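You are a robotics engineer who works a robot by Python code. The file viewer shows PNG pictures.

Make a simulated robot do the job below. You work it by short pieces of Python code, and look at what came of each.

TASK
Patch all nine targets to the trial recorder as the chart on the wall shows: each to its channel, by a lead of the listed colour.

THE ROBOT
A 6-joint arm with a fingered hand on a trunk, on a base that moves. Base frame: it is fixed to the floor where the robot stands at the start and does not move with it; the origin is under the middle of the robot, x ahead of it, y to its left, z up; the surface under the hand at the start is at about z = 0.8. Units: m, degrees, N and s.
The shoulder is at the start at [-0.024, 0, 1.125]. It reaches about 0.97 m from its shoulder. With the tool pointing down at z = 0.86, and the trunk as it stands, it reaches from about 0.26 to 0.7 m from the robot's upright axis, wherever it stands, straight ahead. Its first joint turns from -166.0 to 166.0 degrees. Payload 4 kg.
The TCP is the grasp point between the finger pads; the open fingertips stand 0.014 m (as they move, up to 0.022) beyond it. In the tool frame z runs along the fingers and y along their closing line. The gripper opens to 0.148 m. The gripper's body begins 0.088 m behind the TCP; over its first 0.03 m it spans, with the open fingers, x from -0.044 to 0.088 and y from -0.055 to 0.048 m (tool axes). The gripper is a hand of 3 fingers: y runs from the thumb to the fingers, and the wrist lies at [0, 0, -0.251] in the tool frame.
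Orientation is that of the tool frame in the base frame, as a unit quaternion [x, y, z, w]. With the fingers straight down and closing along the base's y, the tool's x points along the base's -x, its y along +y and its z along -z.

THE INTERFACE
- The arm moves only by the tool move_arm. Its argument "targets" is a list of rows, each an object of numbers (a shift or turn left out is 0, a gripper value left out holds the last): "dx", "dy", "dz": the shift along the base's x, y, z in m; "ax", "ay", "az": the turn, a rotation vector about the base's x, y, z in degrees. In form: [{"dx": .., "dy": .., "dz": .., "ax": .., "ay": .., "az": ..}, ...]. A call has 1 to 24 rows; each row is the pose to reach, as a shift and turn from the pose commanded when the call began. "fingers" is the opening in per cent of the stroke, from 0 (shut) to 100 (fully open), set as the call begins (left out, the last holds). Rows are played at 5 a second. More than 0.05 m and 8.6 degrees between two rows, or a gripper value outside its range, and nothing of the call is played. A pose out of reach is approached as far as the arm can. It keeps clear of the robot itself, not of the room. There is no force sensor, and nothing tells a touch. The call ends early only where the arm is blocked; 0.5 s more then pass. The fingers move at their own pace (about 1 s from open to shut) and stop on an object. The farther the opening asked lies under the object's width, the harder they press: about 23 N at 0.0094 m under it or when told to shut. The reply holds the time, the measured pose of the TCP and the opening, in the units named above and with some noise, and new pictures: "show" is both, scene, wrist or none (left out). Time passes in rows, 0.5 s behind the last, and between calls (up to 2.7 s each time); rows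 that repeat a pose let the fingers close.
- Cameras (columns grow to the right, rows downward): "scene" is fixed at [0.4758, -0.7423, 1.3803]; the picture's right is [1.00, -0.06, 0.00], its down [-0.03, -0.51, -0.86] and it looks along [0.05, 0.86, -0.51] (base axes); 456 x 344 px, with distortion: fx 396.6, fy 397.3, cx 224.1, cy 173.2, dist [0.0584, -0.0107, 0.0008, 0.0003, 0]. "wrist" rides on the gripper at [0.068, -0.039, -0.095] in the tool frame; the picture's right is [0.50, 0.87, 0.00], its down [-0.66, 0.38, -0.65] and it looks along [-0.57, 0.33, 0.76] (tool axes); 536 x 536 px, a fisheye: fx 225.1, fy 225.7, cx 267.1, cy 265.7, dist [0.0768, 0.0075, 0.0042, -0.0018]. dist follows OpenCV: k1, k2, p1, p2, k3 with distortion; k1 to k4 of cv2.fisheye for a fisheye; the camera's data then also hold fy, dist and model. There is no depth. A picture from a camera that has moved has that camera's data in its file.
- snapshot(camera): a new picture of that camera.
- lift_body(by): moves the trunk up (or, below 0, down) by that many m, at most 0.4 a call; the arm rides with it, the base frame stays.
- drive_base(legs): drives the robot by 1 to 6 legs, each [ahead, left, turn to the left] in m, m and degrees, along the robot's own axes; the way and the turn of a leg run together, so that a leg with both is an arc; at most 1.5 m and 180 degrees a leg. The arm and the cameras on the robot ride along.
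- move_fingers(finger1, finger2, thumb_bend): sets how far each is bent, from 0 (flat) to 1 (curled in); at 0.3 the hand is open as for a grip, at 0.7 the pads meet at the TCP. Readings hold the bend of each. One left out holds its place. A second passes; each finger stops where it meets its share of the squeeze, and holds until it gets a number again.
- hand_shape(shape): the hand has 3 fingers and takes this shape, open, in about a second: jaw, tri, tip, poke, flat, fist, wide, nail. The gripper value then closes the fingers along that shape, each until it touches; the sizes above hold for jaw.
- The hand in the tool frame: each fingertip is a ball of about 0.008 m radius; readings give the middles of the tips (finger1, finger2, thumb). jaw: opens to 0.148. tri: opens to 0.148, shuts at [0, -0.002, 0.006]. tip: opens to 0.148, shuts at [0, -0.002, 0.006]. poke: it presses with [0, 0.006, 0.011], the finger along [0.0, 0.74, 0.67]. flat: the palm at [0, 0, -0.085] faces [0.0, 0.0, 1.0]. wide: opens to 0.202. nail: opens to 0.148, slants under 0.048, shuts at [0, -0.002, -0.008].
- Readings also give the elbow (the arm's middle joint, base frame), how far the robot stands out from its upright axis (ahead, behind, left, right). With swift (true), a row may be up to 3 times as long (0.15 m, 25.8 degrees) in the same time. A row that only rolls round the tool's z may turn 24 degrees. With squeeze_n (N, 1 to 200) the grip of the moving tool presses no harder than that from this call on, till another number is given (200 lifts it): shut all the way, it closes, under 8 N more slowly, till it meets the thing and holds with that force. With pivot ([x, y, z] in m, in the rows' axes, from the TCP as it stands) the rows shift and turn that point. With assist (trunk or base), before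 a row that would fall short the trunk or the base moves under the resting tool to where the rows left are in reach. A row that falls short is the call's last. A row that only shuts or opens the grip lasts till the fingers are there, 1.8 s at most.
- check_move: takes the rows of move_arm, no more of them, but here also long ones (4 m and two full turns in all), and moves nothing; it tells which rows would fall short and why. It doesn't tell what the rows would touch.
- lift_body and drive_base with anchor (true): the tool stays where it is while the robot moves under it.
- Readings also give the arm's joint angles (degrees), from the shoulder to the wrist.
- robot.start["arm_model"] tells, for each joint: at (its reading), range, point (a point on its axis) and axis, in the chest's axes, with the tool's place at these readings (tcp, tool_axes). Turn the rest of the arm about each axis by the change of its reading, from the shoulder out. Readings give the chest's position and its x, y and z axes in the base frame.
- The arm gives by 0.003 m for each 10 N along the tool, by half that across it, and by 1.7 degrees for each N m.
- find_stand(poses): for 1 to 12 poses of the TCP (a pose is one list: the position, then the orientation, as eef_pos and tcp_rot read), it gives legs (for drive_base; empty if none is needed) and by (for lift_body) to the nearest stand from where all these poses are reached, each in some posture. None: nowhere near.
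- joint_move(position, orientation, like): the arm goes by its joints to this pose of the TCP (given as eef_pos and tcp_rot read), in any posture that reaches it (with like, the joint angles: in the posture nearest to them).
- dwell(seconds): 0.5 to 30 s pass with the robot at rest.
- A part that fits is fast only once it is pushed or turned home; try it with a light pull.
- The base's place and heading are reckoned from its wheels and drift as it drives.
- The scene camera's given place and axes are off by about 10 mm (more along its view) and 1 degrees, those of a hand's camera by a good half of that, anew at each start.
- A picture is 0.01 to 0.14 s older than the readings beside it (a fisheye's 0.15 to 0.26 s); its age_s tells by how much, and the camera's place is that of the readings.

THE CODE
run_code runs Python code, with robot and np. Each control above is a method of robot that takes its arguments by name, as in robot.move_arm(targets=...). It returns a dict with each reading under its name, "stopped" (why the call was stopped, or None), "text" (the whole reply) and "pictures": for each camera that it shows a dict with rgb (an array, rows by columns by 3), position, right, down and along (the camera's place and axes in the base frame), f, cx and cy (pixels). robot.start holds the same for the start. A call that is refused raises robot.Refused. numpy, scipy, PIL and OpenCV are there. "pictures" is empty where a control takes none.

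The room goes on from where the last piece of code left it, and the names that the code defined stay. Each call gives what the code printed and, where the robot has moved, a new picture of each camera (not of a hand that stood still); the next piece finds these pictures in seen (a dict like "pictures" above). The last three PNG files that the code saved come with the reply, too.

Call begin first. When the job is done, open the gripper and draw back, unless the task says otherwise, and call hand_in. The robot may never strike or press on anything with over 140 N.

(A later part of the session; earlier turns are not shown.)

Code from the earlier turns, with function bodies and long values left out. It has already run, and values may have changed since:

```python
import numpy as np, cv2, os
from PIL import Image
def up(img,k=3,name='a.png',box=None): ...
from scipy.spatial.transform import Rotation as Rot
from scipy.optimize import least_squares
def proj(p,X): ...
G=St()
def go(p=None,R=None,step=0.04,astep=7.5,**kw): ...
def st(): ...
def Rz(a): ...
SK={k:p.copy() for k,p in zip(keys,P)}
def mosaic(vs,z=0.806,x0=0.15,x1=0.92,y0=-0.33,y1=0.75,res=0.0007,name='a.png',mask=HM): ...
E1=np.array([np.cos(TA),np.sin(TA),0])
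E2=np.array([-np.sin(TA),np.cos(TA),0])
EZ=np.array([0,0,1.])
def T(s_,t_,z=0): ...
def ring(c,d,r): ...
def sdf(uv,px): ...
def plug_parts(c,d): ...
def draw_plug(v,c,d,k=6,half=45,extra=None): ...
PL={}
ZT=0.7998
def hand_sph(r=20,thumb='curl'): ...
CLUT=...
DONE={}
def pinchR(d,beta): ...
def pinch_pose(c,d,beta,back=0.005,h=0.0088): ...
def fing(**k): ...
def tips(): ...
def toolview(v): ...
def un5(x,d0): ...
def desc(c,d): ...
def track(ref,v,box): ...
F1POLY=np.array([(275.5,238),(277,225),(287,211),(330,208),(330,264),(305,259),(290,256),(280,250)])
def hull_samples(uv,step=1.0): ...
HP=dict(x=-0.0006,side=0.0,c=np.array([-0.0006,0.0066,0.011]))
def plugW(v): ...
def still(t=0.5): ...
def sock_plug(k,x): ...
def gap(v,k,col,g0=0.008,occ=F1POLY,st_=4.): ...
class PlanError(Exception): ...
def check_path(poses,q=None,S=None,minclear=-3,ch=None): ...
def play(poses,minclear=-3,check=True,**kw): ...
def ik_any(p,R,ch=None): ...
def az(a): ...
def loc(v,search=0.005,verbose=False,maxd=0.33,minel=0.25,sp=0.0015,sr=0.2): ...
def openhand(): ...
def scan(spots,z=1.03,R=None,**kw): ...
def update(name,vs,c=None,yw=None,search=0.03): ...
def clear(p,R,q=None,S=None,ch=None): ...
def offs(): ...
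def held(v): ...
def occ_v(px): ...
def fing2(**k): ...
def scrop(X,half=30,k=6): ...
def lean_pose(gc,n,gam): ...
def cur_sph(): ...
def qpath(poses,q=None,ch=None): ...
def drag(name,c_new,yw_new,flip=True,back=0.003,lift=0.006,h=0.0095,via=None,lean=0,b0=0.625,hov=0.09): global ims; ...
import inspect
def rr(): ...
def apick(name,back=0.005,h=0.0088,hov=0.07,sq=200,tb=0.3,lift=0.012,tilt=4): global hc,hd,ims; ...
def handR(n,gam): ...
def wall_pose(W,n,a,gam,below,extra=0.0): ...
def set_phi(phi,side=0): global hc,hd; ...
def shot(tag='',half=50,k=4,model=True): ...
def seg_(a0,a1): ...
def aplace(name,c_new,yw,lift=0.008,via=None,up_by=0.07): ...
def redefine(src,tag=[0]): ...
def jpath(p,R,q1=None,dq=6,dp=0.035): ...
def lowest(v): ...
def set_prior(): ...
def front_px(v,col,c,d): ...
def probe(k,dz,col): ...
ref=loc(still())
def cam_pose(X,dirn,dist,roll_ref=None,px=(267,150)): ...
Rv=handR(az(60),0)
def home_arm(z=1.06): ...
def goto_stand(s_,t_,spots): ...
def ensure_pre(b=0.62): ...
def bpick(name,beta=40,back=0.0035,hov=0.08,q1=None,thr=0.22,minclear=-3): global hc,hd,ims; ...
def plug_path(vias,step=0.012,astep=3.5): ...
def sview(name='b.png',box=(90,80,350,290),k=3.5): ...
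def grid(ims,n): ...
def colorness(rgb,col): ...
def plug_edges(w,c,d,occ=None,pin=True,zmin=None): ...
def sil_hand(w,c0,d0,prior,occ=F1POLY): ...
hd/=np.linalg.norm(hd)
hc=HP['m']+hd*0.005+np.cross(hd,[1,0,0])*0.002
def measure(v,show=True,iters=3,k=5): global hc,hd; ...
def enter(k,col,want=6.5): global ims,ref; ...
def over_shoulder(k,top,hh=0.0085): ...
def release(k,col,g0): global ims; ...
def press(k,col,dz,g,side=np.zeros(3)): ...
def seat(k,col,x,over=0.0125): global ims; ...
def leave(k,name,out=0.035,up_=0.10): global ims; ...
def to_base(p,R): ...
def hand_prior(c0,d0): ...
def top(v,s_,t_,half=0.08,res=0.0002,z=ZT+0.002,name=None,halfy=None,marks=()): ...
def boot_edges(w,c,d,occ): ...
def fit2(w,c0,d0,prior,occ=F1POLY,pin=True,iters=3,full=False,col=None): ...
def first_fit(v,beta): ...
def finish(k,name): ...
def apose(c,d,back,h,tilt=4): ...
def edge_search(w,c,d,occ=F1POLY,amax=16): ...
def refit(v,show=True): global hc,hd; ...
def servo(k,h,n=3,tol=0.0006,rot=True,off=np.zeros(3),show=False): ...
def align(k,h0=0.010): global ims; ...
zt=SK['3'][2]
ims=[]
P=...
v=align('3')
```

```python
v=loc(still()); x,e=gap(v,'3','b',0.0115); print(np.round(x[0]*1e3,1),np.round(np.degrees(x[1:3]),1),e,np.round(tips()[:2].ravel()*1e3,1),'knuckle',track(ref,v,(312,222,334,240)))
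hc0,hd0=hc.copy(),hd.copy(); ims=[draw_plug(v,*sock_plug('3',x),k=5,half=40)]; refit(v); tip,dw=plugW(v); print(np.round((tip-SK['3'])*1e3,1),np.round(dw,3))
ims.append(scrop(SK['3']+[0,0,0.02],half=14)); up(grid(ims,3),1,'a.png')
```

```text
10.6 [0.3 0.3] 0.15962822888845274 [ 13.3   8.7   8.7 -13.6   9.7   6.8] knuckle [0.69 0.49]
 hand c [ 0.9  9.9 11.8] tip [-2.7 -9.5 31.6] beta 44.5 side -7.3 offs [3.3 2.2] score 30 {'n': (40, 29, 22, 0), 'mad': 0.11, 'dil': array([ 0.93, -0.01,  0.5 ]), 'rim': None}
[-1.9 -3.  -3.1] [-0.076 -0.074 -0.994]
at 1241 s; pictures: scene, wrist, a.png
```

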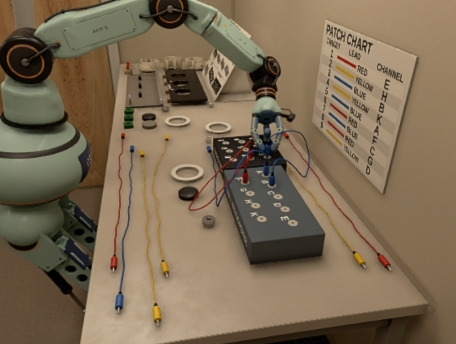

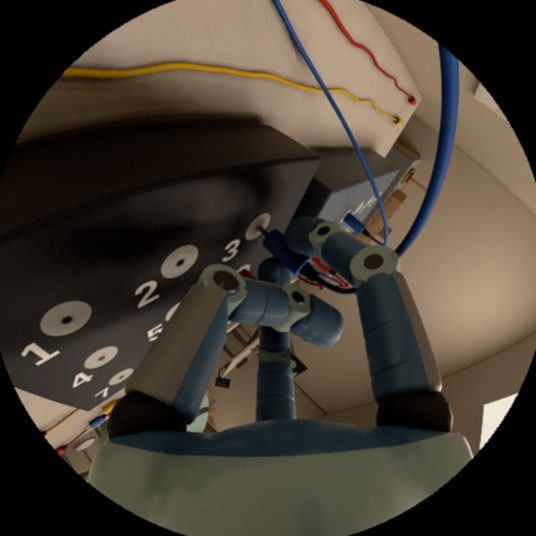

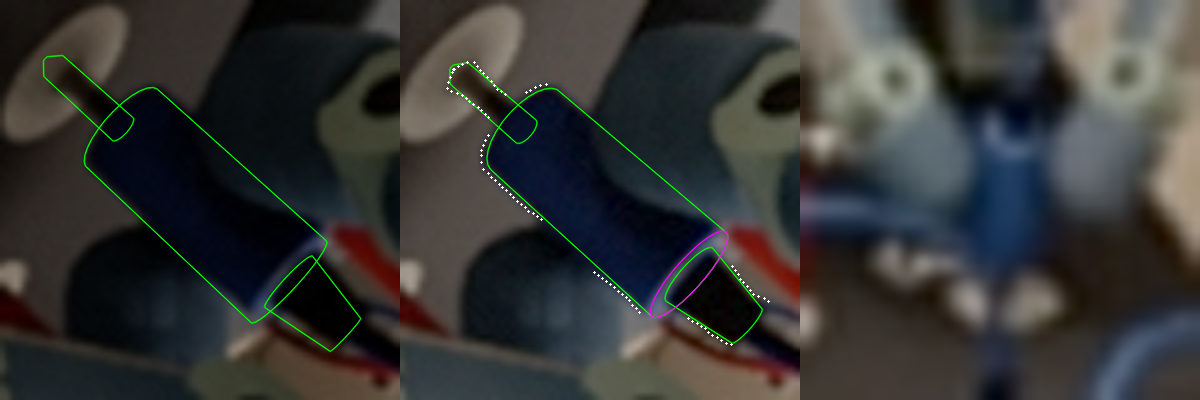

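```python
hc,hd=hc0,hd0; ims=[]
fing(finger1=0.73,finger2=0.73); v=loc(still()); x,e=gap(v,'3','b',x[0]); print(np.round(x[0]*1e3,1),np.round(np.degrees(x[1:3]),1),np.round(tips()[:2].ravel()*1e3,1))
for i in range(3):
    go(G.p+[0,0,-0.0015],check=False); v=loc(still()); x,e=gap(v,'3','b',x[0]); print(np.round(x[0]*1e3,1),np.round(np.degrees(x[1:3]),1),np.round(tips()[:2].ravel()*1e3,1),np.round((plugW(v)[0]-SK['3'])*1e3,1)); ims.append(draw_plug(v,*sock_plug('3',x),k=4,half=40))
    if x[0]<0.008: break
up(grid(ims,3),1,'a.png')
```

```text
8.9 [ 3.9 -1. ] [ 12.1   5.    6.5 -12.3   5.1   5.9]
6.9 [4.4 0.2] [ 12.1   5.    6.5 -12.3   5.1   5.9] [-0.1  0.1 -6.4]
at 1243 s; pictures: scene, wrist, a.png
```

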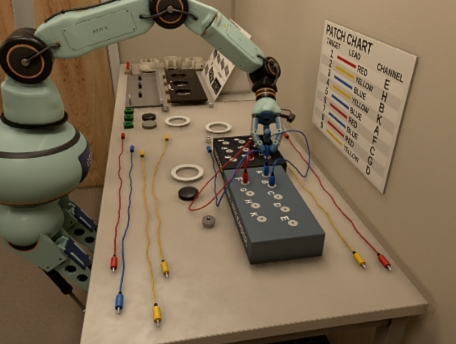

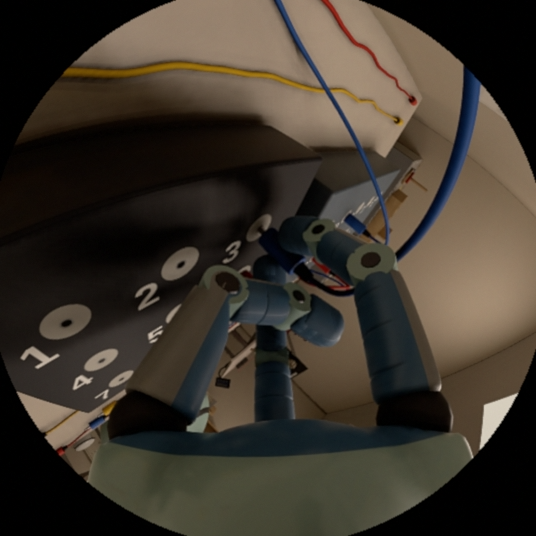

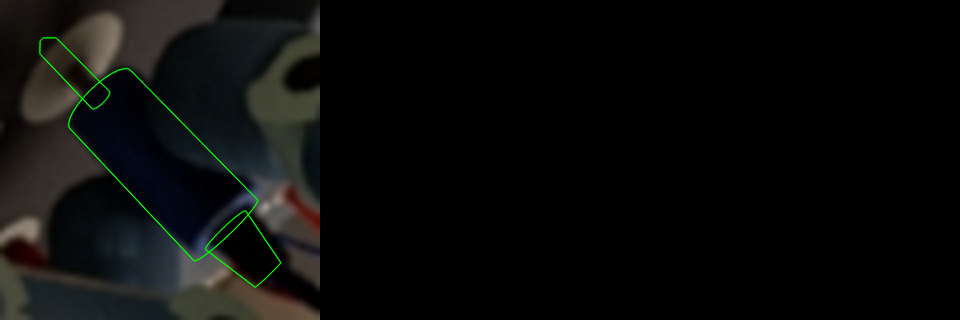

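```python
src=inspect.getsource(bpick)
old="go(G.p+[0,0,0.015],step=0.004,check=False); v=still();"
assert old in src
src=src.replace(old,"go(G.p+[0,0,0.005],step=0.003,check=False); fing(finger1=0.73,finger2=0.73); go(G.p+[0,0,0.012],step=0.004,check=False); v=still();")
redefine(src)
def finish2(k,name,g0):
    import os; col=name[0]; x,e=release(k,col,g0)
    if x[0]>0.0112 or np.degrees(np.hypot(*x[1:3]))>12 or e>0.25: print('standing not sure'); return False
    h=seat(k,col,x)
    if h[-1]>0.002: print('not home'); return False
    leave(k,name); os.remove('a.png'); return k in DONE
print(finish2('3','b3L',x[0]))
```

```text
held gap 6.9 [4.4 0. ] 0.15
 free gap 7.0 [0.2 4. ] 0.11
  shoulder err [-0.1 -7.3 21.8] 7
  shoulder err [0.  0.1 0.1] 12
  closed, tips [0.5 0.3 9. ] [ 9.1  2.5  5.9 -8.1  2.5  6.1]
  gap 7.6 [-2. -1.] 0.09 tips [-0.5 -0.4  9.2] sep 18 13
  gap 6.8 [-4. -1.] 0.08 tips [ 0.6 -1.3  8. ] sep 18 13
  gap 6.1 [-4. -1.] 0.07 tips [ 0.1 -1.9  7.3] sep 17 12
  gap 5.3 [-4. -2.] 0.07 tips [-0.1 -1.1  7.3] sep 17 12
  gap 1.7 [-3. -0.] 0.06 tips [-0.1 -0.9  6.6] sep 16 12
  gap 1.5 [-2. -0.] 0.06 tips [-0.1 -0.5  6.7] sep 16 11
  gap 1.6 [-2. -1.] 0.06 tips [-0.4 -0.9  6.2] sep 17 11
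 free gap 1.1 [0.7 1.9] 0.12
True
at 1264 s; pictures: scene, wrist, c.png
```

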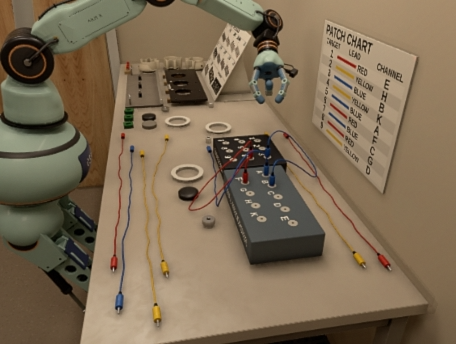

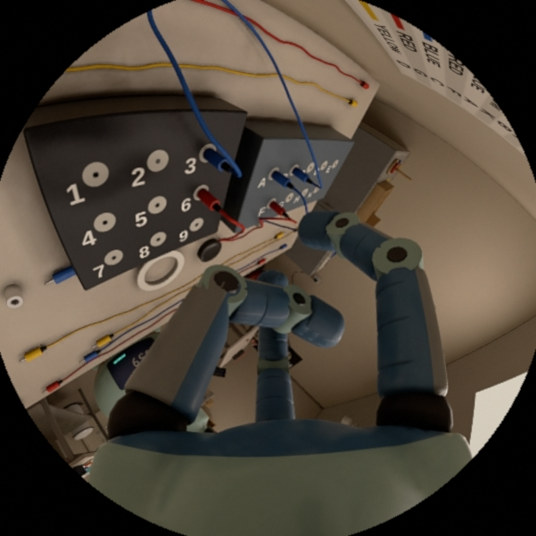

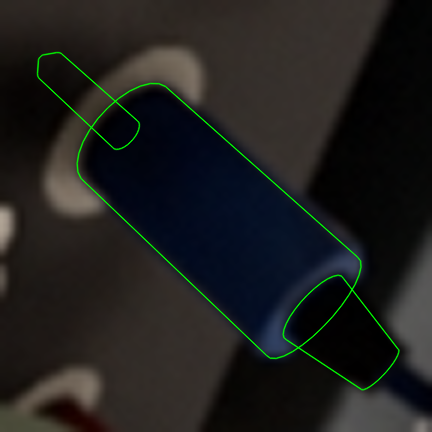

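```python
c,d=PL['y2L']; G.cur='y2L'; p,R=pinch_pose(c,d,43,0.0035); q,e=ik_any(p,R); print(np.round(q),round(e,4),clear(p,R,q,hand_sph(23,'curl')))
P=jpath(T(0.50,0.40,1.0),pinchR(az(90),90)); print(check_path(P)); play(P)
v=bpick('y2L',43); st()
```

```text
[  7.  43. 133.  90.  48.  -5.] 0.0 {'table': (7, 7), 'y1L': (45, 13), 'b1L': (52, 14), 'c3': (69, 4)}
(array([-11.697 ,  10.3202, 118.4252,  -2.186 ,  43.9408, 103.2361]), (54, 'wall', 43, 0))
 approach 2 [ 0.4  0.1 -0.7] [0.16 0.24]
 down 4.0:0.01 3.4:0.01 2.2:0.05 1.0:0.02 0.1:0.77
 before closing x 0.1 [ 16.6  10.    5.  -15.6   8.6   6.8]
 closed c [-0.8  5.3 11.4] tip [ -0.7 -13.9  31.8] beta 43.1 side 0.1 [ 11.7   5.5   8.5 -14.3   5.9   7.7] offs (np.float64(1.9), np.float64(2.7)) 0.15
 hand c [ 1.4  3.3 10.1] tip [  1.  -16.8  29.6] beta 45.8 side -0.8 offs [1.9 2. ] score 35 {'n': (47, 30, 23, 0), 'mad': 0.2, 'dil': array([ 0.53, -0.12,  0.65]), 'rim': None}
 tips [ 12.9   2.9   7.2 -11.8   4.    7.4]
t 1286.1 pos [0.3722, 0.5002, 0.8347] err mm [ 0.2  0.  -1. ] deg [ 0.03 -0.08  0.06] w 0.0401 bend [0.67, 0.68, 1.0] q [7.3, 39.9, 0.0, 134.7, 88.1, 47.8, -3.0]
at 1286 s; pictures: scene, wrist, a.png
```

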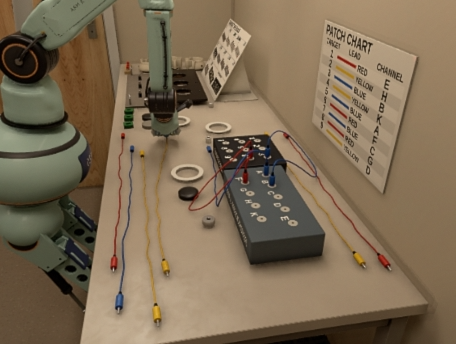

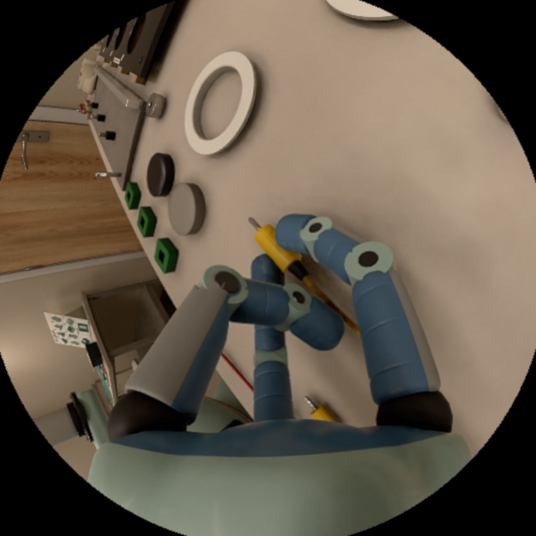

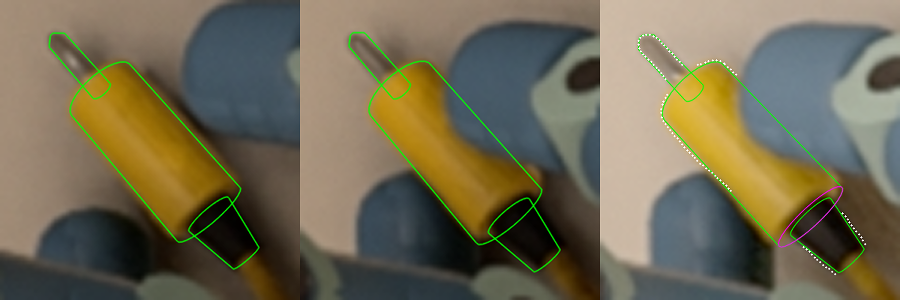

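```python
zt=SK['9'][2]
P=plug_path([(T(0.455,0.44,ZT+0.04),30,90),(T(0.495,0.39,ZT+0.08),80,92),(T(0.54,0.30,ZT+0.10),90,98),(T(0.585,0.21,zt+0.035),90,102),(SK['9']+[0,0,0.025],90,103)]); print(check_path(P)); play(P)
v=align('9')
```

```text
(array([ -5.1752,  34.4256, 112.4271, -74.3162,  48.1872, 145.8985]), (30, 'table', 7, 0))
 hand c [ 1.3  3.1 10.6] tip [  0.8 -17.9  29.1] beta 48.6 side -0.9 offs [2.8 2.9] score 32 {'n': (31, 27, 22, 0), 'mad': 0.27, 'dil': array([-0.15, -0.2 ,  0.53]), 'rim': None}
 servo [  1.4  -2.8 -15.1] tilt 3.9 8 0.5 tip [  1.1 -18.2  28.7] (33, 27, 23, 0) 0.28
 servo [-0.6  1.3  0.2] tilt 2.4 8 0.6 tip [  0.8 -17.5  29.6] (36, 24, 22, 0) 0.27
 servo [-0.7  0.8 -6.9] tilt 1.5 8 0.6 tip [  1.  -17.8  29.2] (42, 23, 23, 0) 0.25
 servo [ 0.3  0.2 -0.3] tilt 1.6 8 0.3 tip [  1.  -17.6  29.2] (45, 28, 23, 0) 0.32
at 1300 s; pictures: scene, wrist, a.png
```

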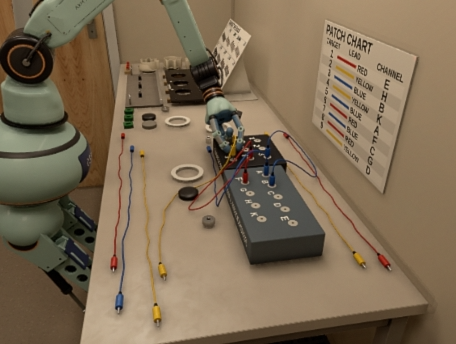

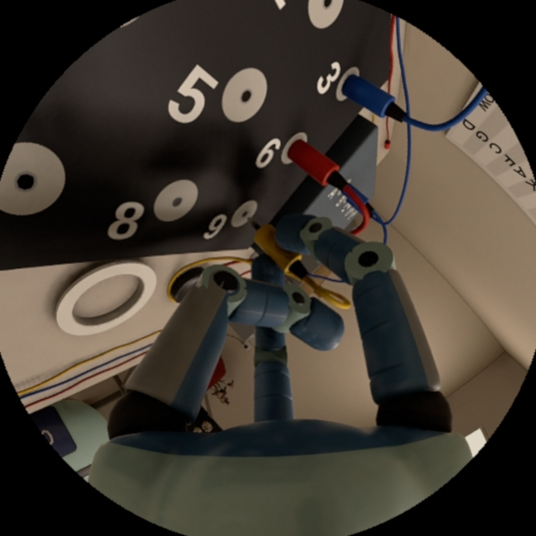

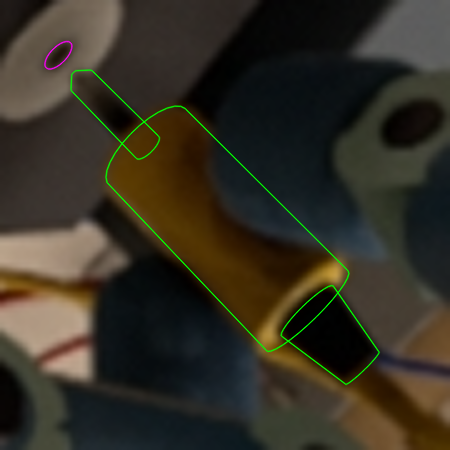

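```python
print(finish('9','y2L'))
```

```text
tip [-0.3 -0.3  1.6] lag -0.0 across 0.0 depth -1.6 7 0.4
  tip [-0.2 -0.4  0.6] lag 0.0 across -0.0 depth -0.6 7 0.4
  tip [-0.2  0.4 -1.2] lag 0.1 across 0.0 depth 1.2 7 0.5
  tip [-0.2 -0.3 -2.3] lag 0.1 across 0.1 depth 2.2 7 0.4
  tip [-0.4  0.1 -3.7] lag 0.6 across 0.1 depth 3.1 7 0.4
  tip [-0.6  0.5 -4.7] lag 1.1 across 0.3 depth 3.6 7 0.4
  tip [-0.8  0.  -5.8] lag 1.1 across 0.3 depth 4.8 7 0.2
  tip [-0.9  0.3 -7.6] lag 1.9 across 0.5 depth 5.7 7 0.4
  tip [-1.  -0.  -8.8] lag 3.1 across 0.8 depth 5.7 7 0.5
 held gap 6.2 [4.9 8. ] 0.25
 free gap 5.9 [3.4 8. ] 0.14
  shoulder err [ 2.4 -4.8 21.6] 7
  shoulder err [-0.3  0.6 -0.2] 7
  closed, tips [-0.9 -1.7  9.3] [ 8.2  3.   6.2 -7.8  2.5  6.4]
  gap 7.0 [ 0. -3.] 0.11 tips [ 0.4 -0.5  7.8] sep 14 7
  gap 6.5 [ 1. -2.] 0.13 tips [ 0.6 -1.2  7.7] sep 15 7
  gap 6.4 [ 2. -5.] 0.12 tips [ 0.4 -1.8  6. ] sep 14 7
  gap 6.3 [ 4. -2.] 0.15 tips [-0.2 -0.7  3. ] sep 15 6
  gap 6.3 [2. 0.] 0.16 tips [ 1.3 -0.9  3.1] sep 15 7
  gap 4.7 [ 3. -2.] 0.15 tips [ 0.5 -1.7  2.9] sep 18 6
  gap 2.3 [ 5. -0.] 0.23 tips [ 0.3 -2.6  2.9] sep 17 6
  gap 1.8 [ 4. -0.] 0.17 tips [ 1.  -2.5  3. ] sep 17 5
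  gap 1.4 [ 4. -0.] 0.18 tips [ 0.8 -2.3  2.6] sep 16 7
  gap 1.8 [ 3. -0.] 0.19 tips [ 0.7 -3.1  1.6] sep 19 5
 free gap 1.6 [-0.2 -5.5] 0.17
True
at 1337 s; pictures: scene, wrist, c.png
```

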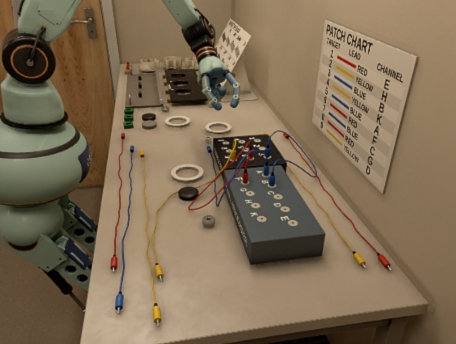

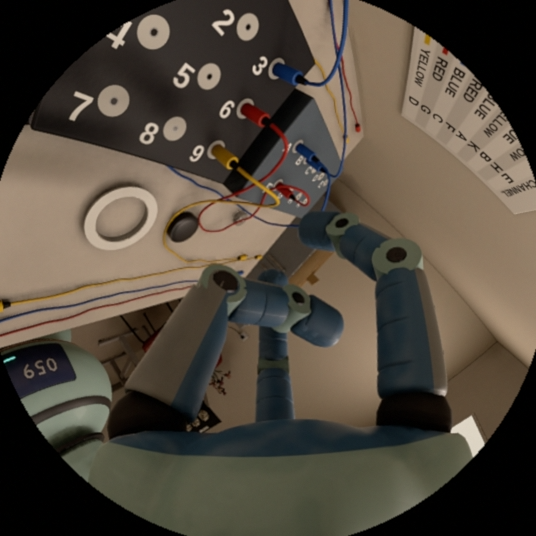

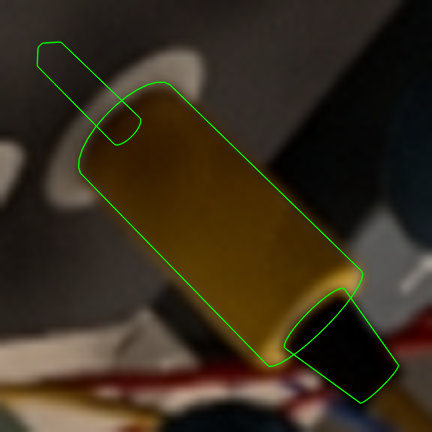

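```python
redefine(inspect.getsource(colorness).replace("np.clip(((g-b)/(g+b+10)-0.14)/0.45,0,1)*np.clip((g/r-0.45)/0.15,0,1)","np.clip(((g-b)/(g+b+10)-0.13)/0.38,0,1)*np.clip((g/r-0.33)/0.12,0,1)"))
c,d=PL['b2L']; G.cur='b2L'; G.dyaw=0
for tl in (4,15,25,35):
    p,R=apose(c,d,0.0,0.009,tl); q,e=ik_any(p,R); print(tl,np.round(q),round(e,4),clear(p,R,q,hand_sph(23,'curl')))
for b in (90,105,120):
    p,R=pinch_pose(c,d,b,0.0); q,e=ik_any(p,R); print('b',b,np.round(q),round(e,4),clear(p,R,q,hand_sph(23,'curl')))
```

```text
4 [ -5.  37. 111. -11.  25. -77.] 0.0 {'tar': (-1, 24), 'table': (18, 7), 'c3': (38, 29), 'c2': (94, 24)}
15 [-11.  39. 110. -33.  31. -51.] 0.0 {'tar': (1, 24), 'table': (16, 7), 'c3': (28, 29), 'c4': (86, 14)}
25 [-16.  41. 108. -45.  39. -37.] 0.0 {'tar': (6, 24), 'table': (13, 7), 'c3': (20, 29), 'c4': (79, 14)}
35 [-20.  45. 105. -51.  49. -29.] 0.0 {'table': (10, 7), 'c3': (12, 29), 'tar': (14, 24), 'c4': (70, 13)}
b 90 [ -4.  37. 111.  -1.  24.  94.] 0.0 {'tar': (-10, 4), 'table': (18, 7), 'c3': (33, 24), 'c2': (77, 14)}
b 105 [-12.  40. 109. -33.  31. 130.] 0.0 {'tar': (2, 4), 'table': (19, 7), 'c3': (19, 24), 'c4': (75, 43)}
b 120 [-19.  45. 105. -48.  44. 148.] 0.0 {'c3': (5, 24), 'tar': (7, 9), 'table': (19, 7), 'c4': (45, 43)}
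at 1337 s; pictures: none, as the robot has not moved
```

```python
go(T(0.52,0.33,0.99)); v=apick('b2L',back=0.0,h=0.009,lift=0.005,tilt=28,tb=1.0,b0=0.625,hov=0.11,thr=0.26)
aplace('b2L',T(0.475,0.375),88,lift=0.006,via=-E1*0.03+E2*0.008,up_by=0.10)
v=still(1.5); update('b2L',[v],search=0.04)
c,d=PL['b2L']; p,R=pinch_pose(c,d,43,0.0035); q,e=ik_any(p,R); print(np.round(q),round(e,4),clear(p,R,q,hand_sph(23,'curl')))
```

```text
fit [0.5091 0.4132 0.8063] 100.3 [0.1  0.09] 1
 at [-0.6 -0.1 -2.5] [0.12 0.53] [ 19.8  11.9   6.3 -19.9  12.    5.4]
   0.63 [ 20.3   5.5   7.5 -24.1  10.9   4. ]
   0.66 [ 17.2   3.1   5.2 -10.3   6.8   3.5]
 closed c [-1.4  9.8  8. ] tip [-1.1 34.6 -5.2] beta -118.0 side 0.7 [  8.8   6.3   6.1 -11.2   4.6   6.3] offs (np.float64(-3.6), np.float64(3.0))
 lifted [  1.8  -0.9   2.1 -11.2   5.2   6. ]
b2L [0.4447 0.4029] st [0.49   0.3465] 122.7 0.11
[ 16.  50. 101.  39.  64.  17.] 0.0 {'tar': (-1, 1), 'table': (7, 7), 'c2': (19, 13), 'P9': (25, 39)}
at 1372 s; pictures: scene, wrist, a.png
```

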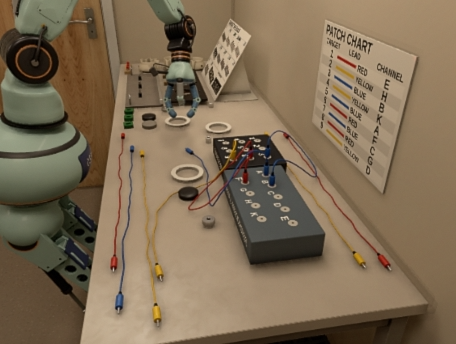

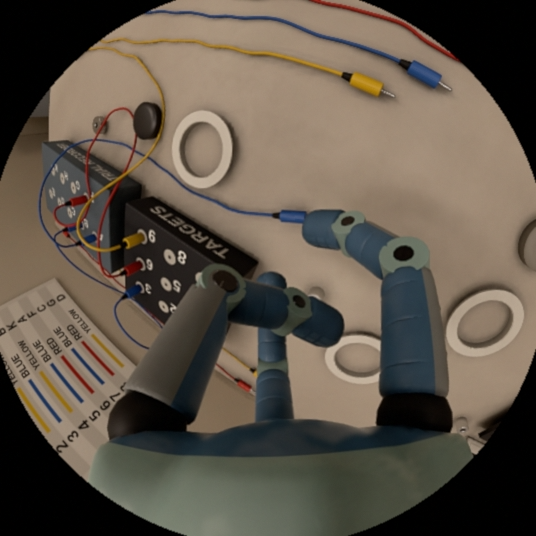

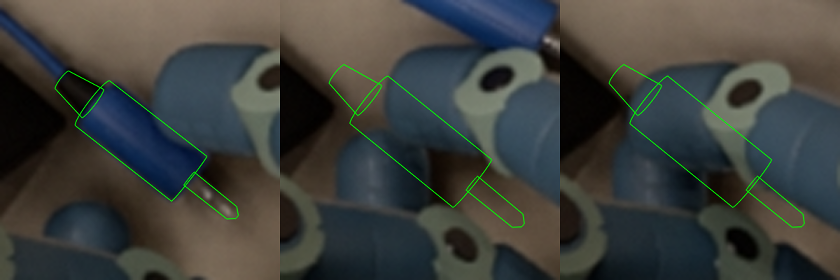

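```python
src=inspect.getsource(apick).replace("print(' lifted',np.round(tips()[:2].ravel()*1e3,1))","print(' lifted',np.round(tips()[:2].ravel()*1e3,1))\n    if tips()[0,0]-tips()[1,0]<0.021: raise PlanError('empty pinch')"); redefine(src)
v=apick('b2L',back=0.002,h=0.0092,lift=0.005,tilt=0,tb=1.0,b0=0.61,hov=0.08,thr=0.24)
aplace('b2L',T(0.485,0.365),84,lift=0.006,up_by=0.10)
v=still(1.5); update('b2L',[v],search=0.04)
c,d=PL['b2L']; p,R=pinch_pose(c,d,43,0.0035); q,e=ik_any(p,R); print(np.round(q),round(e,4),clear(p,R,q,hand_sph(23,'curl')))
```

```text
fit [0.4444 0.4025 0.8063] 122.3 [ 0.13 -0.18] 3
 at [-0.  -0.1 -2. ] [ 0.12 -0.09] [ 20.6  11.4   4.5 -21.   13.7   6.5]
   0.63 [ 18.2  10.7   5.1 -17.9  10.6   5.6]
   0.66 [ 13.    7.1   7.4 -13.7   7.9   6.8]
 closed c [ 0.3  5.1 10.4] tip [ 0.  33.1 10.3] beta -90.2 side -0.5 [ 12.5   4.    6.2 -11.5   4.4   6.9] offs (np.float64(-3.9), np.float64(0.9))
 lifted [ 12.5   4.    6.2 -11.5   4.4   6.9]
b2L [0.4379 0.4221] st [0.4855 0.3663] 102.6 0.1
[ 18.  47. 114.  59.  55.  13.] 0.0 {'table': (7, 7), 'tar': (19, 4), 'c2': (42, 12), 'c3': (58, 9)}
at 1399 s; pictures: scene, wrist, a.png
```

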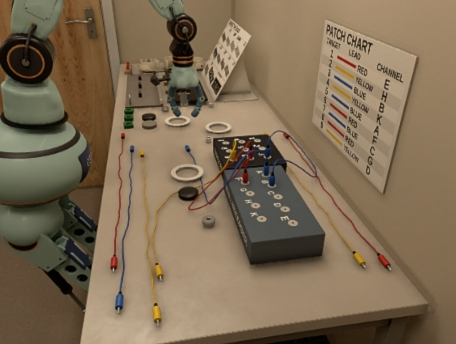

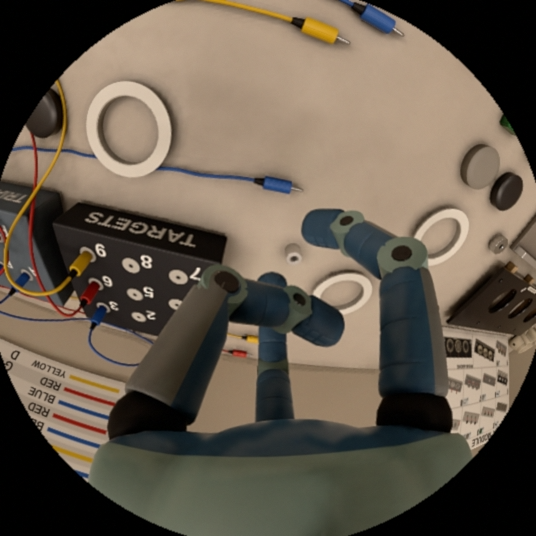

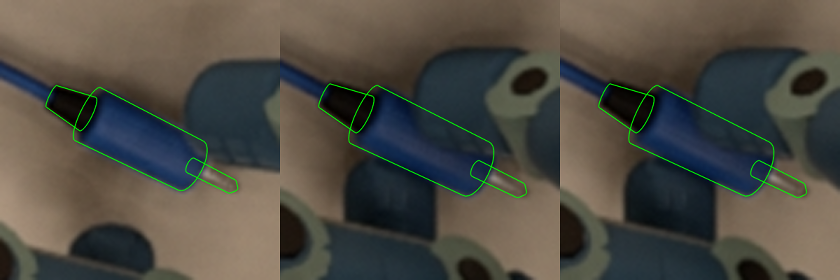

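```python
v=bpick('b2L',44,hov=0.10); Image.open('a.png').save('b.png')
zt=SK['5'][2]
P=plug_path([(T(0.49,0.365,ZT+0.04),30,94),(T(0.51,0.35,ZT+0.085),80,92),(T(0.59,0.31,ZT+0.10),90,90),(T(0.645,0.265,zt+0.035),90,90),(SK['5']+[0,0,0.025],90,90)]); print(check_path(P)); play(P)
v=align('5')
```

```text
approach 2 [-0.2  0.1 -0.9] [ 0.12 -0.1 ]
 down 4.2:0.01 2.9:0.01 1.8:0.02 0.6:0.24 -0.2:0.68
 before closing x -1.4 [ 17.3  10.4   5.7 -18.4  10.1   5.5]
 closed c [-0.5  4.2 13.2] tip [  1.9 -15.   33.4] beta 43.6 side 4.9 [ 10.9   4.9   9.3 -12.8   5.2   8.5] offs (np.float64(2.4), np.float64(3.7)) 0.1
 hand c [ 0.4  3.9 12.5] tip [  0.7 -16.2  32. ] beta 45.9 side 0.6 offs [3.1 3.5] score 36 {'n': (37, 31, 22, 0), 'mad': 0.09, 'dil': array([0.37, 0.03, 0.67]), 'rim': None}
 tips [ 12.2   4.2   8.1 -13.1   4.2   7.7]
(array([-10.5341,  44.5783,  88.1714, -53.1077,  64.4298, 135.1832]), (24, 'tar', 4, 0))
 hand c [ 0.5  3.6 12.7] tip [  1.2 -17.4  31.2] beta 48.8 side 1.6 offs [3.1 3.4] score 30 {'n': (47, 32, 24, 0), 'mad': 0.09, 'dil': array([ 0.17, -0.21,  0.6 ]), 'rim': None}
 servo [  0.   -2.7 -14.4] tilt 2.8 15 0.5 tip [  1.3 -17.4  31.1] (46, 32, 24, 0) 0.08
 servo [ 1.2  2.1 -0.7] tilt 3.0 15 0.5 tip [  0.3 -16.4  32.4] (48, 30, 23, 0) 0.1
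 servo [ 1.   1.5 -7.8] tilt 1.8 15 0.5 tip [  0.6 -16.8  32. ] (47, 31, 23, 0) 0.11
 servo [-0.6 -0.7  0.6] tilt 1.4 12 0.4 tip [  1.  -17.   31.7] (39, 31, 23, 0) 0.11
 servo [ 0.2 -1.1 -0.3] tilt 0.0 10 0.4 tip [  1.1 -17.3  31.4] (40, 32, 24, 0) 0.16
 servo [-0.8  0.1 -0.3] tilt 0.4 12 0.4 tip [  1.4 -17.4  31.1] (39, 32, 24, 0) 0.13
 servo [ 0.2  0.2 -0.2] tilt 0.0 12 0.6 tip [  1.3 -17.4  31.2] (38, 32, 24, 0) 0.13
at 1438 s; pictures: scene, wrist, b.png, a.png
```

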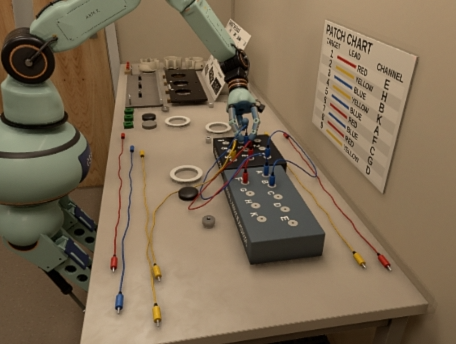

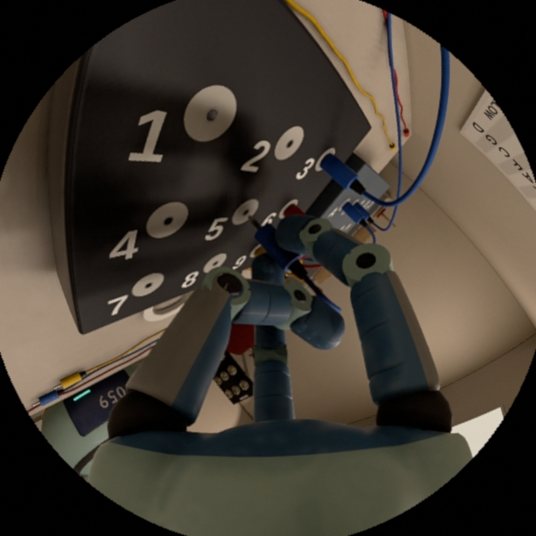

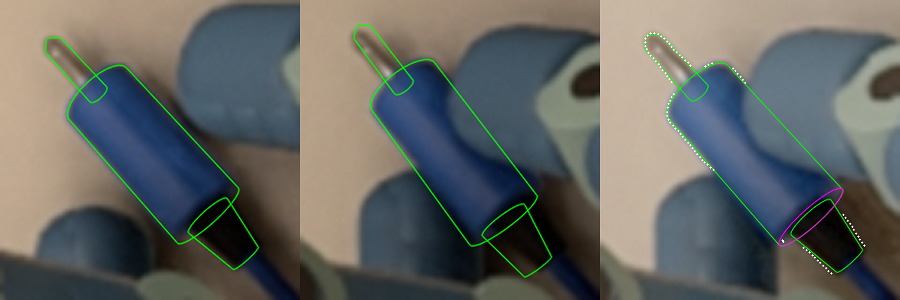

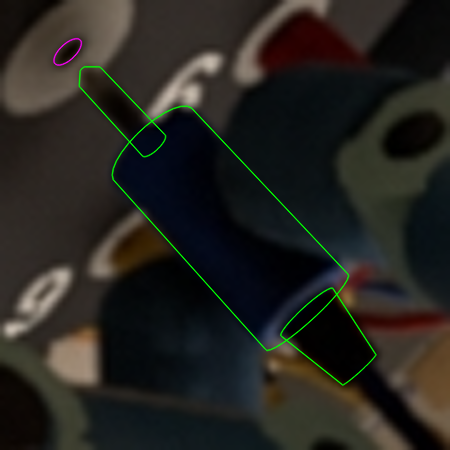

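```python
print(finish('5','b2L'))
```

```text
tip [-0.3 -0.2  1.1] lag -0.2 across 0.0 depth -1.0 12 0.6
  tip [-0.3 -0.2 -0.4] lag -0.2 across -0.1 depth 0.6 11 0.3
  tip [-0.2 -0.1 -1.9] lag -0.3 across 0.1 depth 2.2 10 0.4
  tip [-0.2  0.1 -2.6] lag -0.0 across 0.1 depth 2.6 9 0.4
  tip [-0.4  0.4 -4. ] lag 0.4 across 0.2 depth 3.5 9 0.4
  tip [-0.6  0.3 -5.1] lag 0.8 across 0.4 depth 4.3 9 0.4
  tip [-0.8  0.  -7. ] lag 0.9 across 0.4 depth 6.0 9 0.4
  tip [-0.9  0.4 -8. ] lag 1.1 across 0.6 depth 6.9 9 0.5
 held gap 6.9 [ 3.8 -0.1] 0.14
 free gap 7.0 [0.7 1.8] 0.15
  shoulder err [ 0.6 -4.1 19.5] 9
  shoulder err [ 0.5 -0.6  0.2] 13
  closed, tips [-0.7  2.   8.7] [ 8.6  2.6  5.5 -7.8  2.3  5.8]
  gap 6.5 [-1. -0.] 0.07 tips [ 0.3 -0.2  8.7] sep 18 13
  gap 5.8 [-3. -1.] 0.07 tips [ 1.1 -1.1  8.5] sep 19 13
  gap 5.0 [-3. -1.] 0.08 tips [ 1.  -1.6  7.6] sep 18 13
  gap 2.1 [ 3. -2.] 0.06 tips [-1.4 -0.6  4.3] sep 18 11
  gap 1.3 [-0. -0.] 0.07 tips [ 0.2 -1.2  5.6] sep 20 11
  gap 1.1 [ 1. -1.] 0.06 tips [-0.5 -0.1  4.4] sep 18 10
  gap 1.1 [ 0. -1.] 0.07 tips [-1.  -0.1  3.9] sep 20 10
 free gap 0.8 [1.5 1.6] 0.13
True
at 1467 s; pictures: scene, wrist, c.png
```

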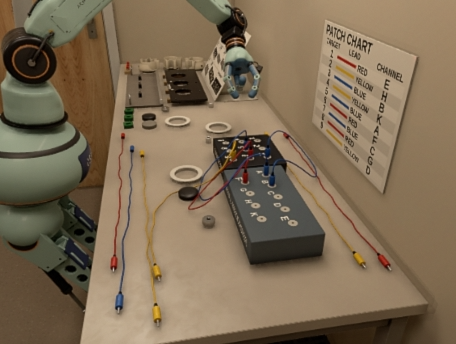

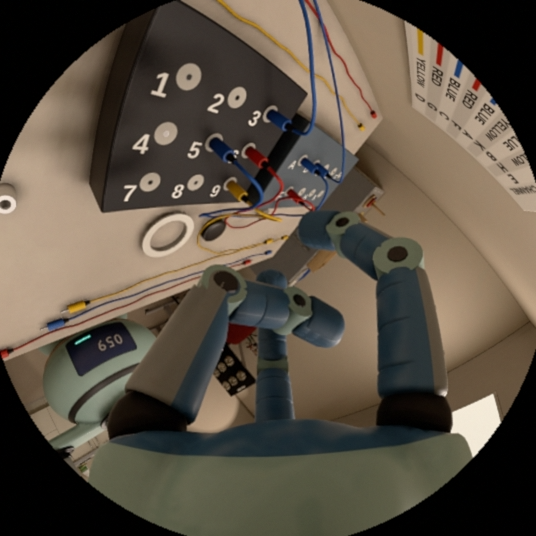

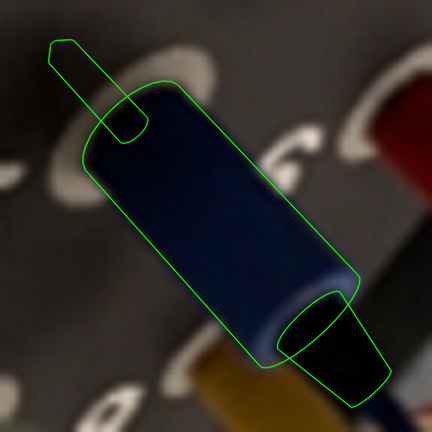

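```python
def marks(name,x0,x1,y0,y1,res):
    im=np.array(Image.open(name))
    for c,r,h in CLUT:
        if x0<c[0]<x1 and y0<c[1]<y1: cv2.circle(im,(int((y1-c[1])/res),int((x1-c[0])/res)),int(r/res),(255,0,255),1)
    Image.fromarray(im).save(name)
go(G.p+[0,0,0.03]); play(jpath(T(0.50,0.40,1.04),Rv)); openhand()
vs=scan([(0.47,0.42),(0.46,0.22),(0.46,0.02)],z=1.04,R=Rv)
for n in ('y1L','b1L','r1L'): update(n,vs,search=0.04)
mosaic(vs,0.808,0.18,0.68,-0.2,0.65,0.0008,'a.png'); marks('a.png',0.18,0.68,-0.2,0.65,0.0008); print(CLUT)
```

```text
y1L [0.2959 0.393 ] st [0.341  0.3545] 97.6 0.12
b1L [0.2592 0.43  ] st [0.3091 0.3957] 95.4 0.1
r1L not seen
[((0.492, 0.027), 0.016, 0.022), ((0.443, 0.151), 0.027, 0.02), ((0.44, 0.264), 0.047, 0.015), ((0.505, 0.483), 0.011, 0.022), ((0.547, 0.589), 0.048, 0.015), ((0.4, 0.657), 0.048, 0.015), ((0.297, 0.63), 0.028, 0.02), ((0.288, 0.705), 0.028, 0.02), ((0.225, 0.628), 0.022, 0.03)]
at 1481 s; pictures: scene, wrist, a.png
```

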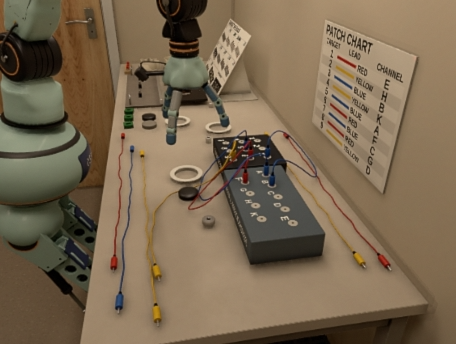

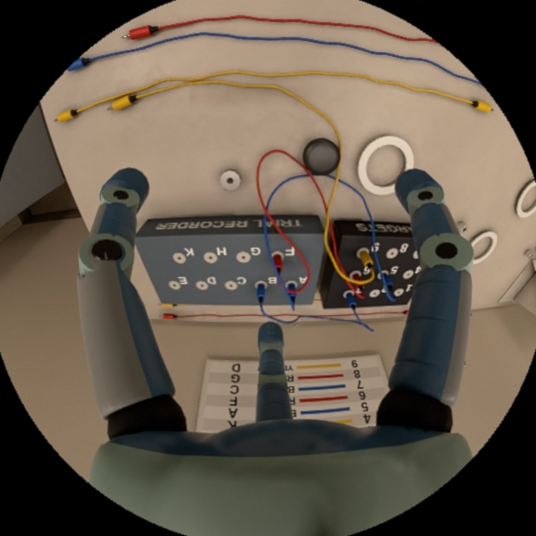

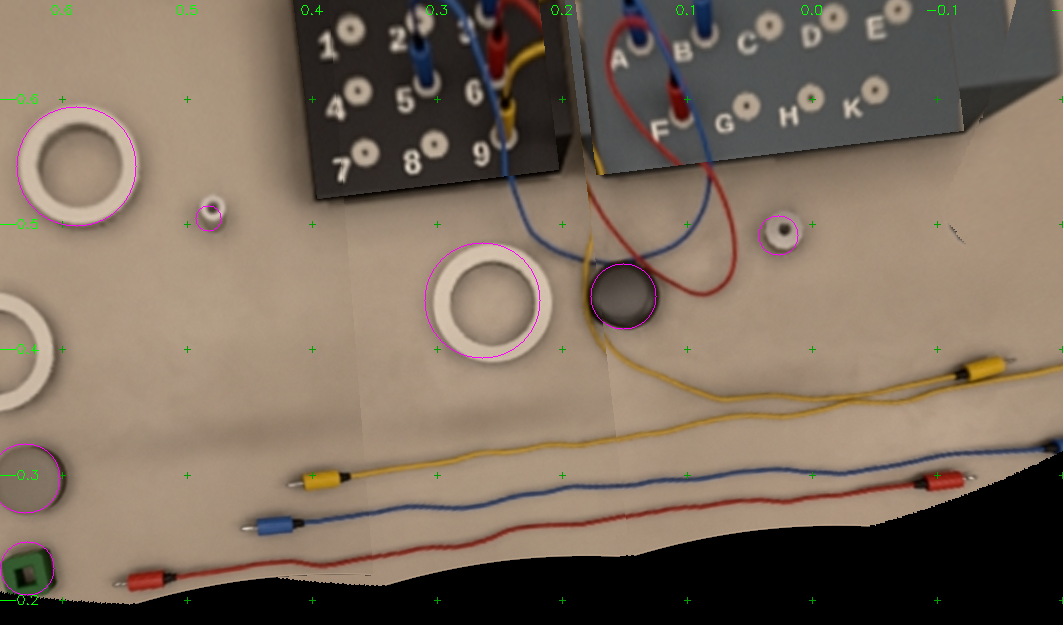

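```python
CLUT[2]=((0.438,0.256),0.047,0.015)
vs=scan([(0.60,0.36),(0.70,0.42)],z=1.04,R=Rv); loc(vs[0],verbose=True)
for n in ('y3L','r3L'): update(n,vs,search=0.04)
c,d=PL['y3L']; G.cur='y3L'
for dy in (0,-5):
  for b in (44,48):
    p,R=pinch_pose(c,Rz(dy)@d,b,0.0035); q,e=ik_any(p,R); print(dy,b,np.round(q),round(e,4),clear(p,R,q,hand_sph(23,'curl')))
```

```text
loc 8'87'74'4 [-0.   0.3  1.2] [ 0.03  0.01 -0.05] 0.15
y3L [0.7134 0.5092] st [0.7695 0.4197] 98.2 0.12
r3L [0.7787 0.5039] st [0.8337 0.4066] 97.5 0.1
0 44 [ 7. 74. 41. 49. 73. 60.] 0.0 {'wall': (3, 43), 'tar': (3, 32), 'table': (7, 7), 'r3L': (15, 5)}
0 48 [ 6. 72. 43. 46. 71. 62.] 0.0 {'wall': (4, 43), 'table': (8, 7), 'tar': (9, 11), 'r3L': (15, 5)}
-5 44 [ 7. 70. 50. 52. 67. 59.] 0.0 {'tar': (3, 32), 'table': (7, 7), 'wall': (8, 43), 'r3L': (19, 5)}
-5 48 [ 6. 68. 51. 48. 65. 62.] 0.0 {'wall': (7, 43), 'table': (8, 7), 'tar': (10, 32), 'r3L': (19, 5)}
at 1486 s; pictures: scene, wrist
```

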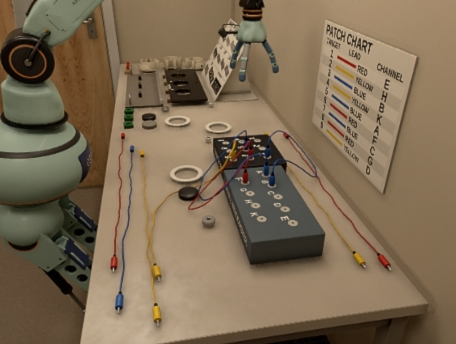

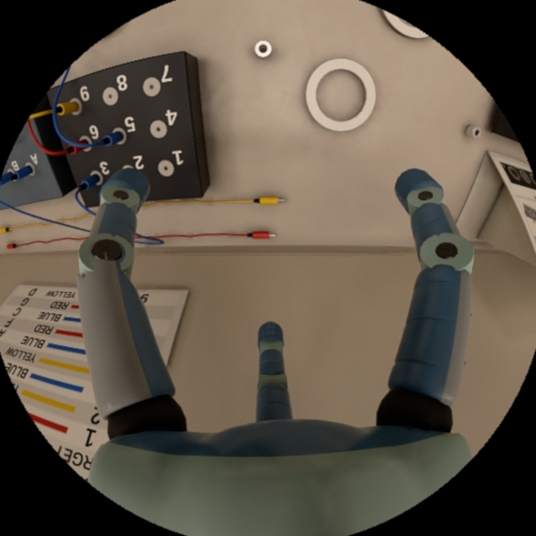

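```python
ensure_pre(0.62); go(T(0.62,0.42,1.04)); play(jpath(T(0.66,0.44,0.98),pinchR(az(86),60)))
v=bpick('y3L',47,hov=0.10,dyaw=-5); st()
```

```text
approach 2 [ 0.5 -0.8  0.2] [0.19 0.94]
 down 2.7:0.02 1.8:0.03 0.8:0.35
 before closing x -0.1 [ 17.8  10.3   5.8 -16.8   9.6   5.9]
 closed c [-0.3  5.2 13.1] tip [ -1.  -15.2  32.3] beta 46.9 side -1.4 [ 12.    5.2   7.8 -12.    3.6   6.5] offs (np.float64(5.0), np.float64(3.5)) 0.13
 hand c [ 1.8  3.2 10.6] tip [ -0.1 -17.6  29.3] beta 48.0 side -4.0 offs [2.9 2. ] score 38 {'n': (40, 31, 22, 0), 'mad': 0.08, 'dil': array([ 0.35, -0.03,  0.46]), 'rim': None}
 tips [ 12.9   4.    7.7 -10.6   1.6   6.4]
t 1510.4 pos [0.7218, 0.5016, 0.8363] err mm [ 1.1  0.8 -0.2] deg [-0.03 -0.1  -0.05] w 0.0393 bend [0.67, 0.69, 1.0] q [5.9, 65.7, 0.0, 54.3, 50.5, 63.8, 62.2]
at 1510 s; pictures: scene, wrist, a.png
```

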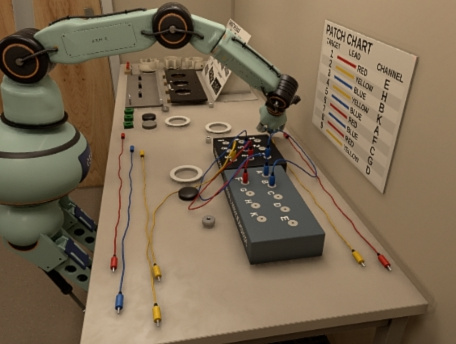

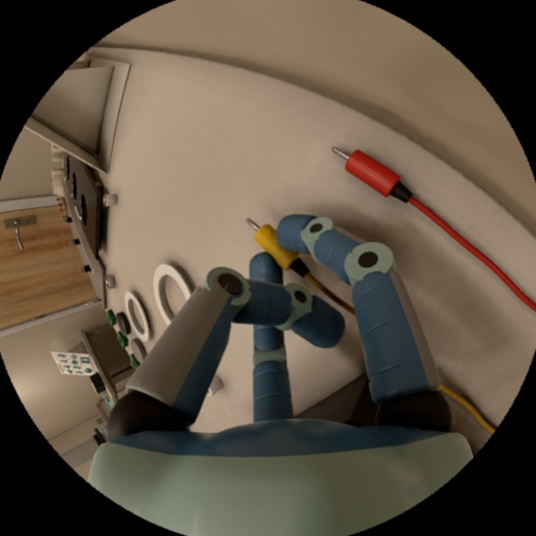

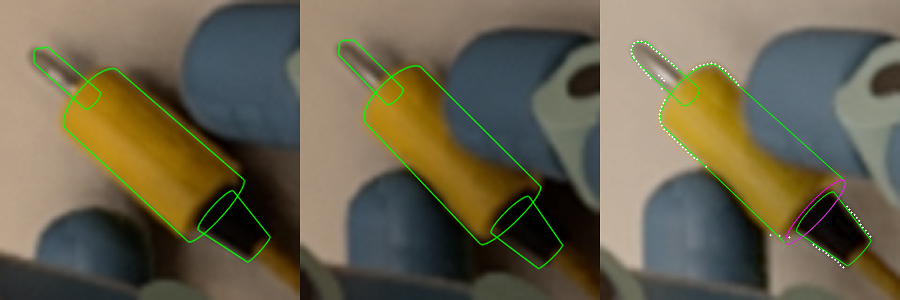

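```python
redefine(inspect.getsource(colorness).replace("(g+b+10)-0.13)/0.38","(g+b+10)-0.19)/0.36"))
zt=SK['2'][2]
P=plug_path([(T(0.755,0.415,ZT+0.045),30,88),(T(0.745,0.37,ZT+0.09),80,88),(T(0.735,0.31,ZT+0.095),90,84),(T(0.715,0.265,zt+0.033),90,78),(SK['2']+[0,0,0.025],90,77)]); print(check_path(P)); play(P)
v=align('2')
```

```text
(array([ -9.4997,  55.9073,  64.7752, -47.3061,  77.7296, 136.0593]), (9, 'wall', 43, 0))
 hand c [ 1.8  3.4 10.7] tip [  0.7 -17.9  28.8] beta 49.6 side -2.4 offs [3.1 1.9] score 29 {'n': (40, 32, 23, 0), 'mad': 0.45, 'dil': array([ 0.24, -0.27,  0.44]), 'rim': None}
 servo [  0.3  -2.6 -15.5] tilt 2.4 11 0.5 tip [  0.8 -17.9  28.6] (37, 32, 23, 0) 0.58
 servo [1.6 2.9 1. ] tilt 4.0 11 0.4 tip [ -0.3 -17.2  30.7] (43, 30, 22, 0) 0.37
 servo [ 1.5  2.8 -6.1] tilt 3.8 11 0.3 tip [ -0.2 -17.2  30.6] (42, 30, 22, 0) 0.35
 servo [ 0.3 -0.9  0.3] tilt 3.7 7 0.3 tip [ -0.1 -17.2  30.5] (43, 30, 22, 0) 0.44
 servo [-0.9 -0.3  0.1] tilt 2.5 7 0.3 tip [  0.2 -17.4  30. ] (50, 31, 22, 0) 0.51
 servo [ 0.2 -0.2 -0.7] tilt 2.8 8 0.3 tip [  0.1 -17.4  30.2] (47, 29, 22, 0) 0.52
at 1525 s; pictures: scene, wrist, a.png
```

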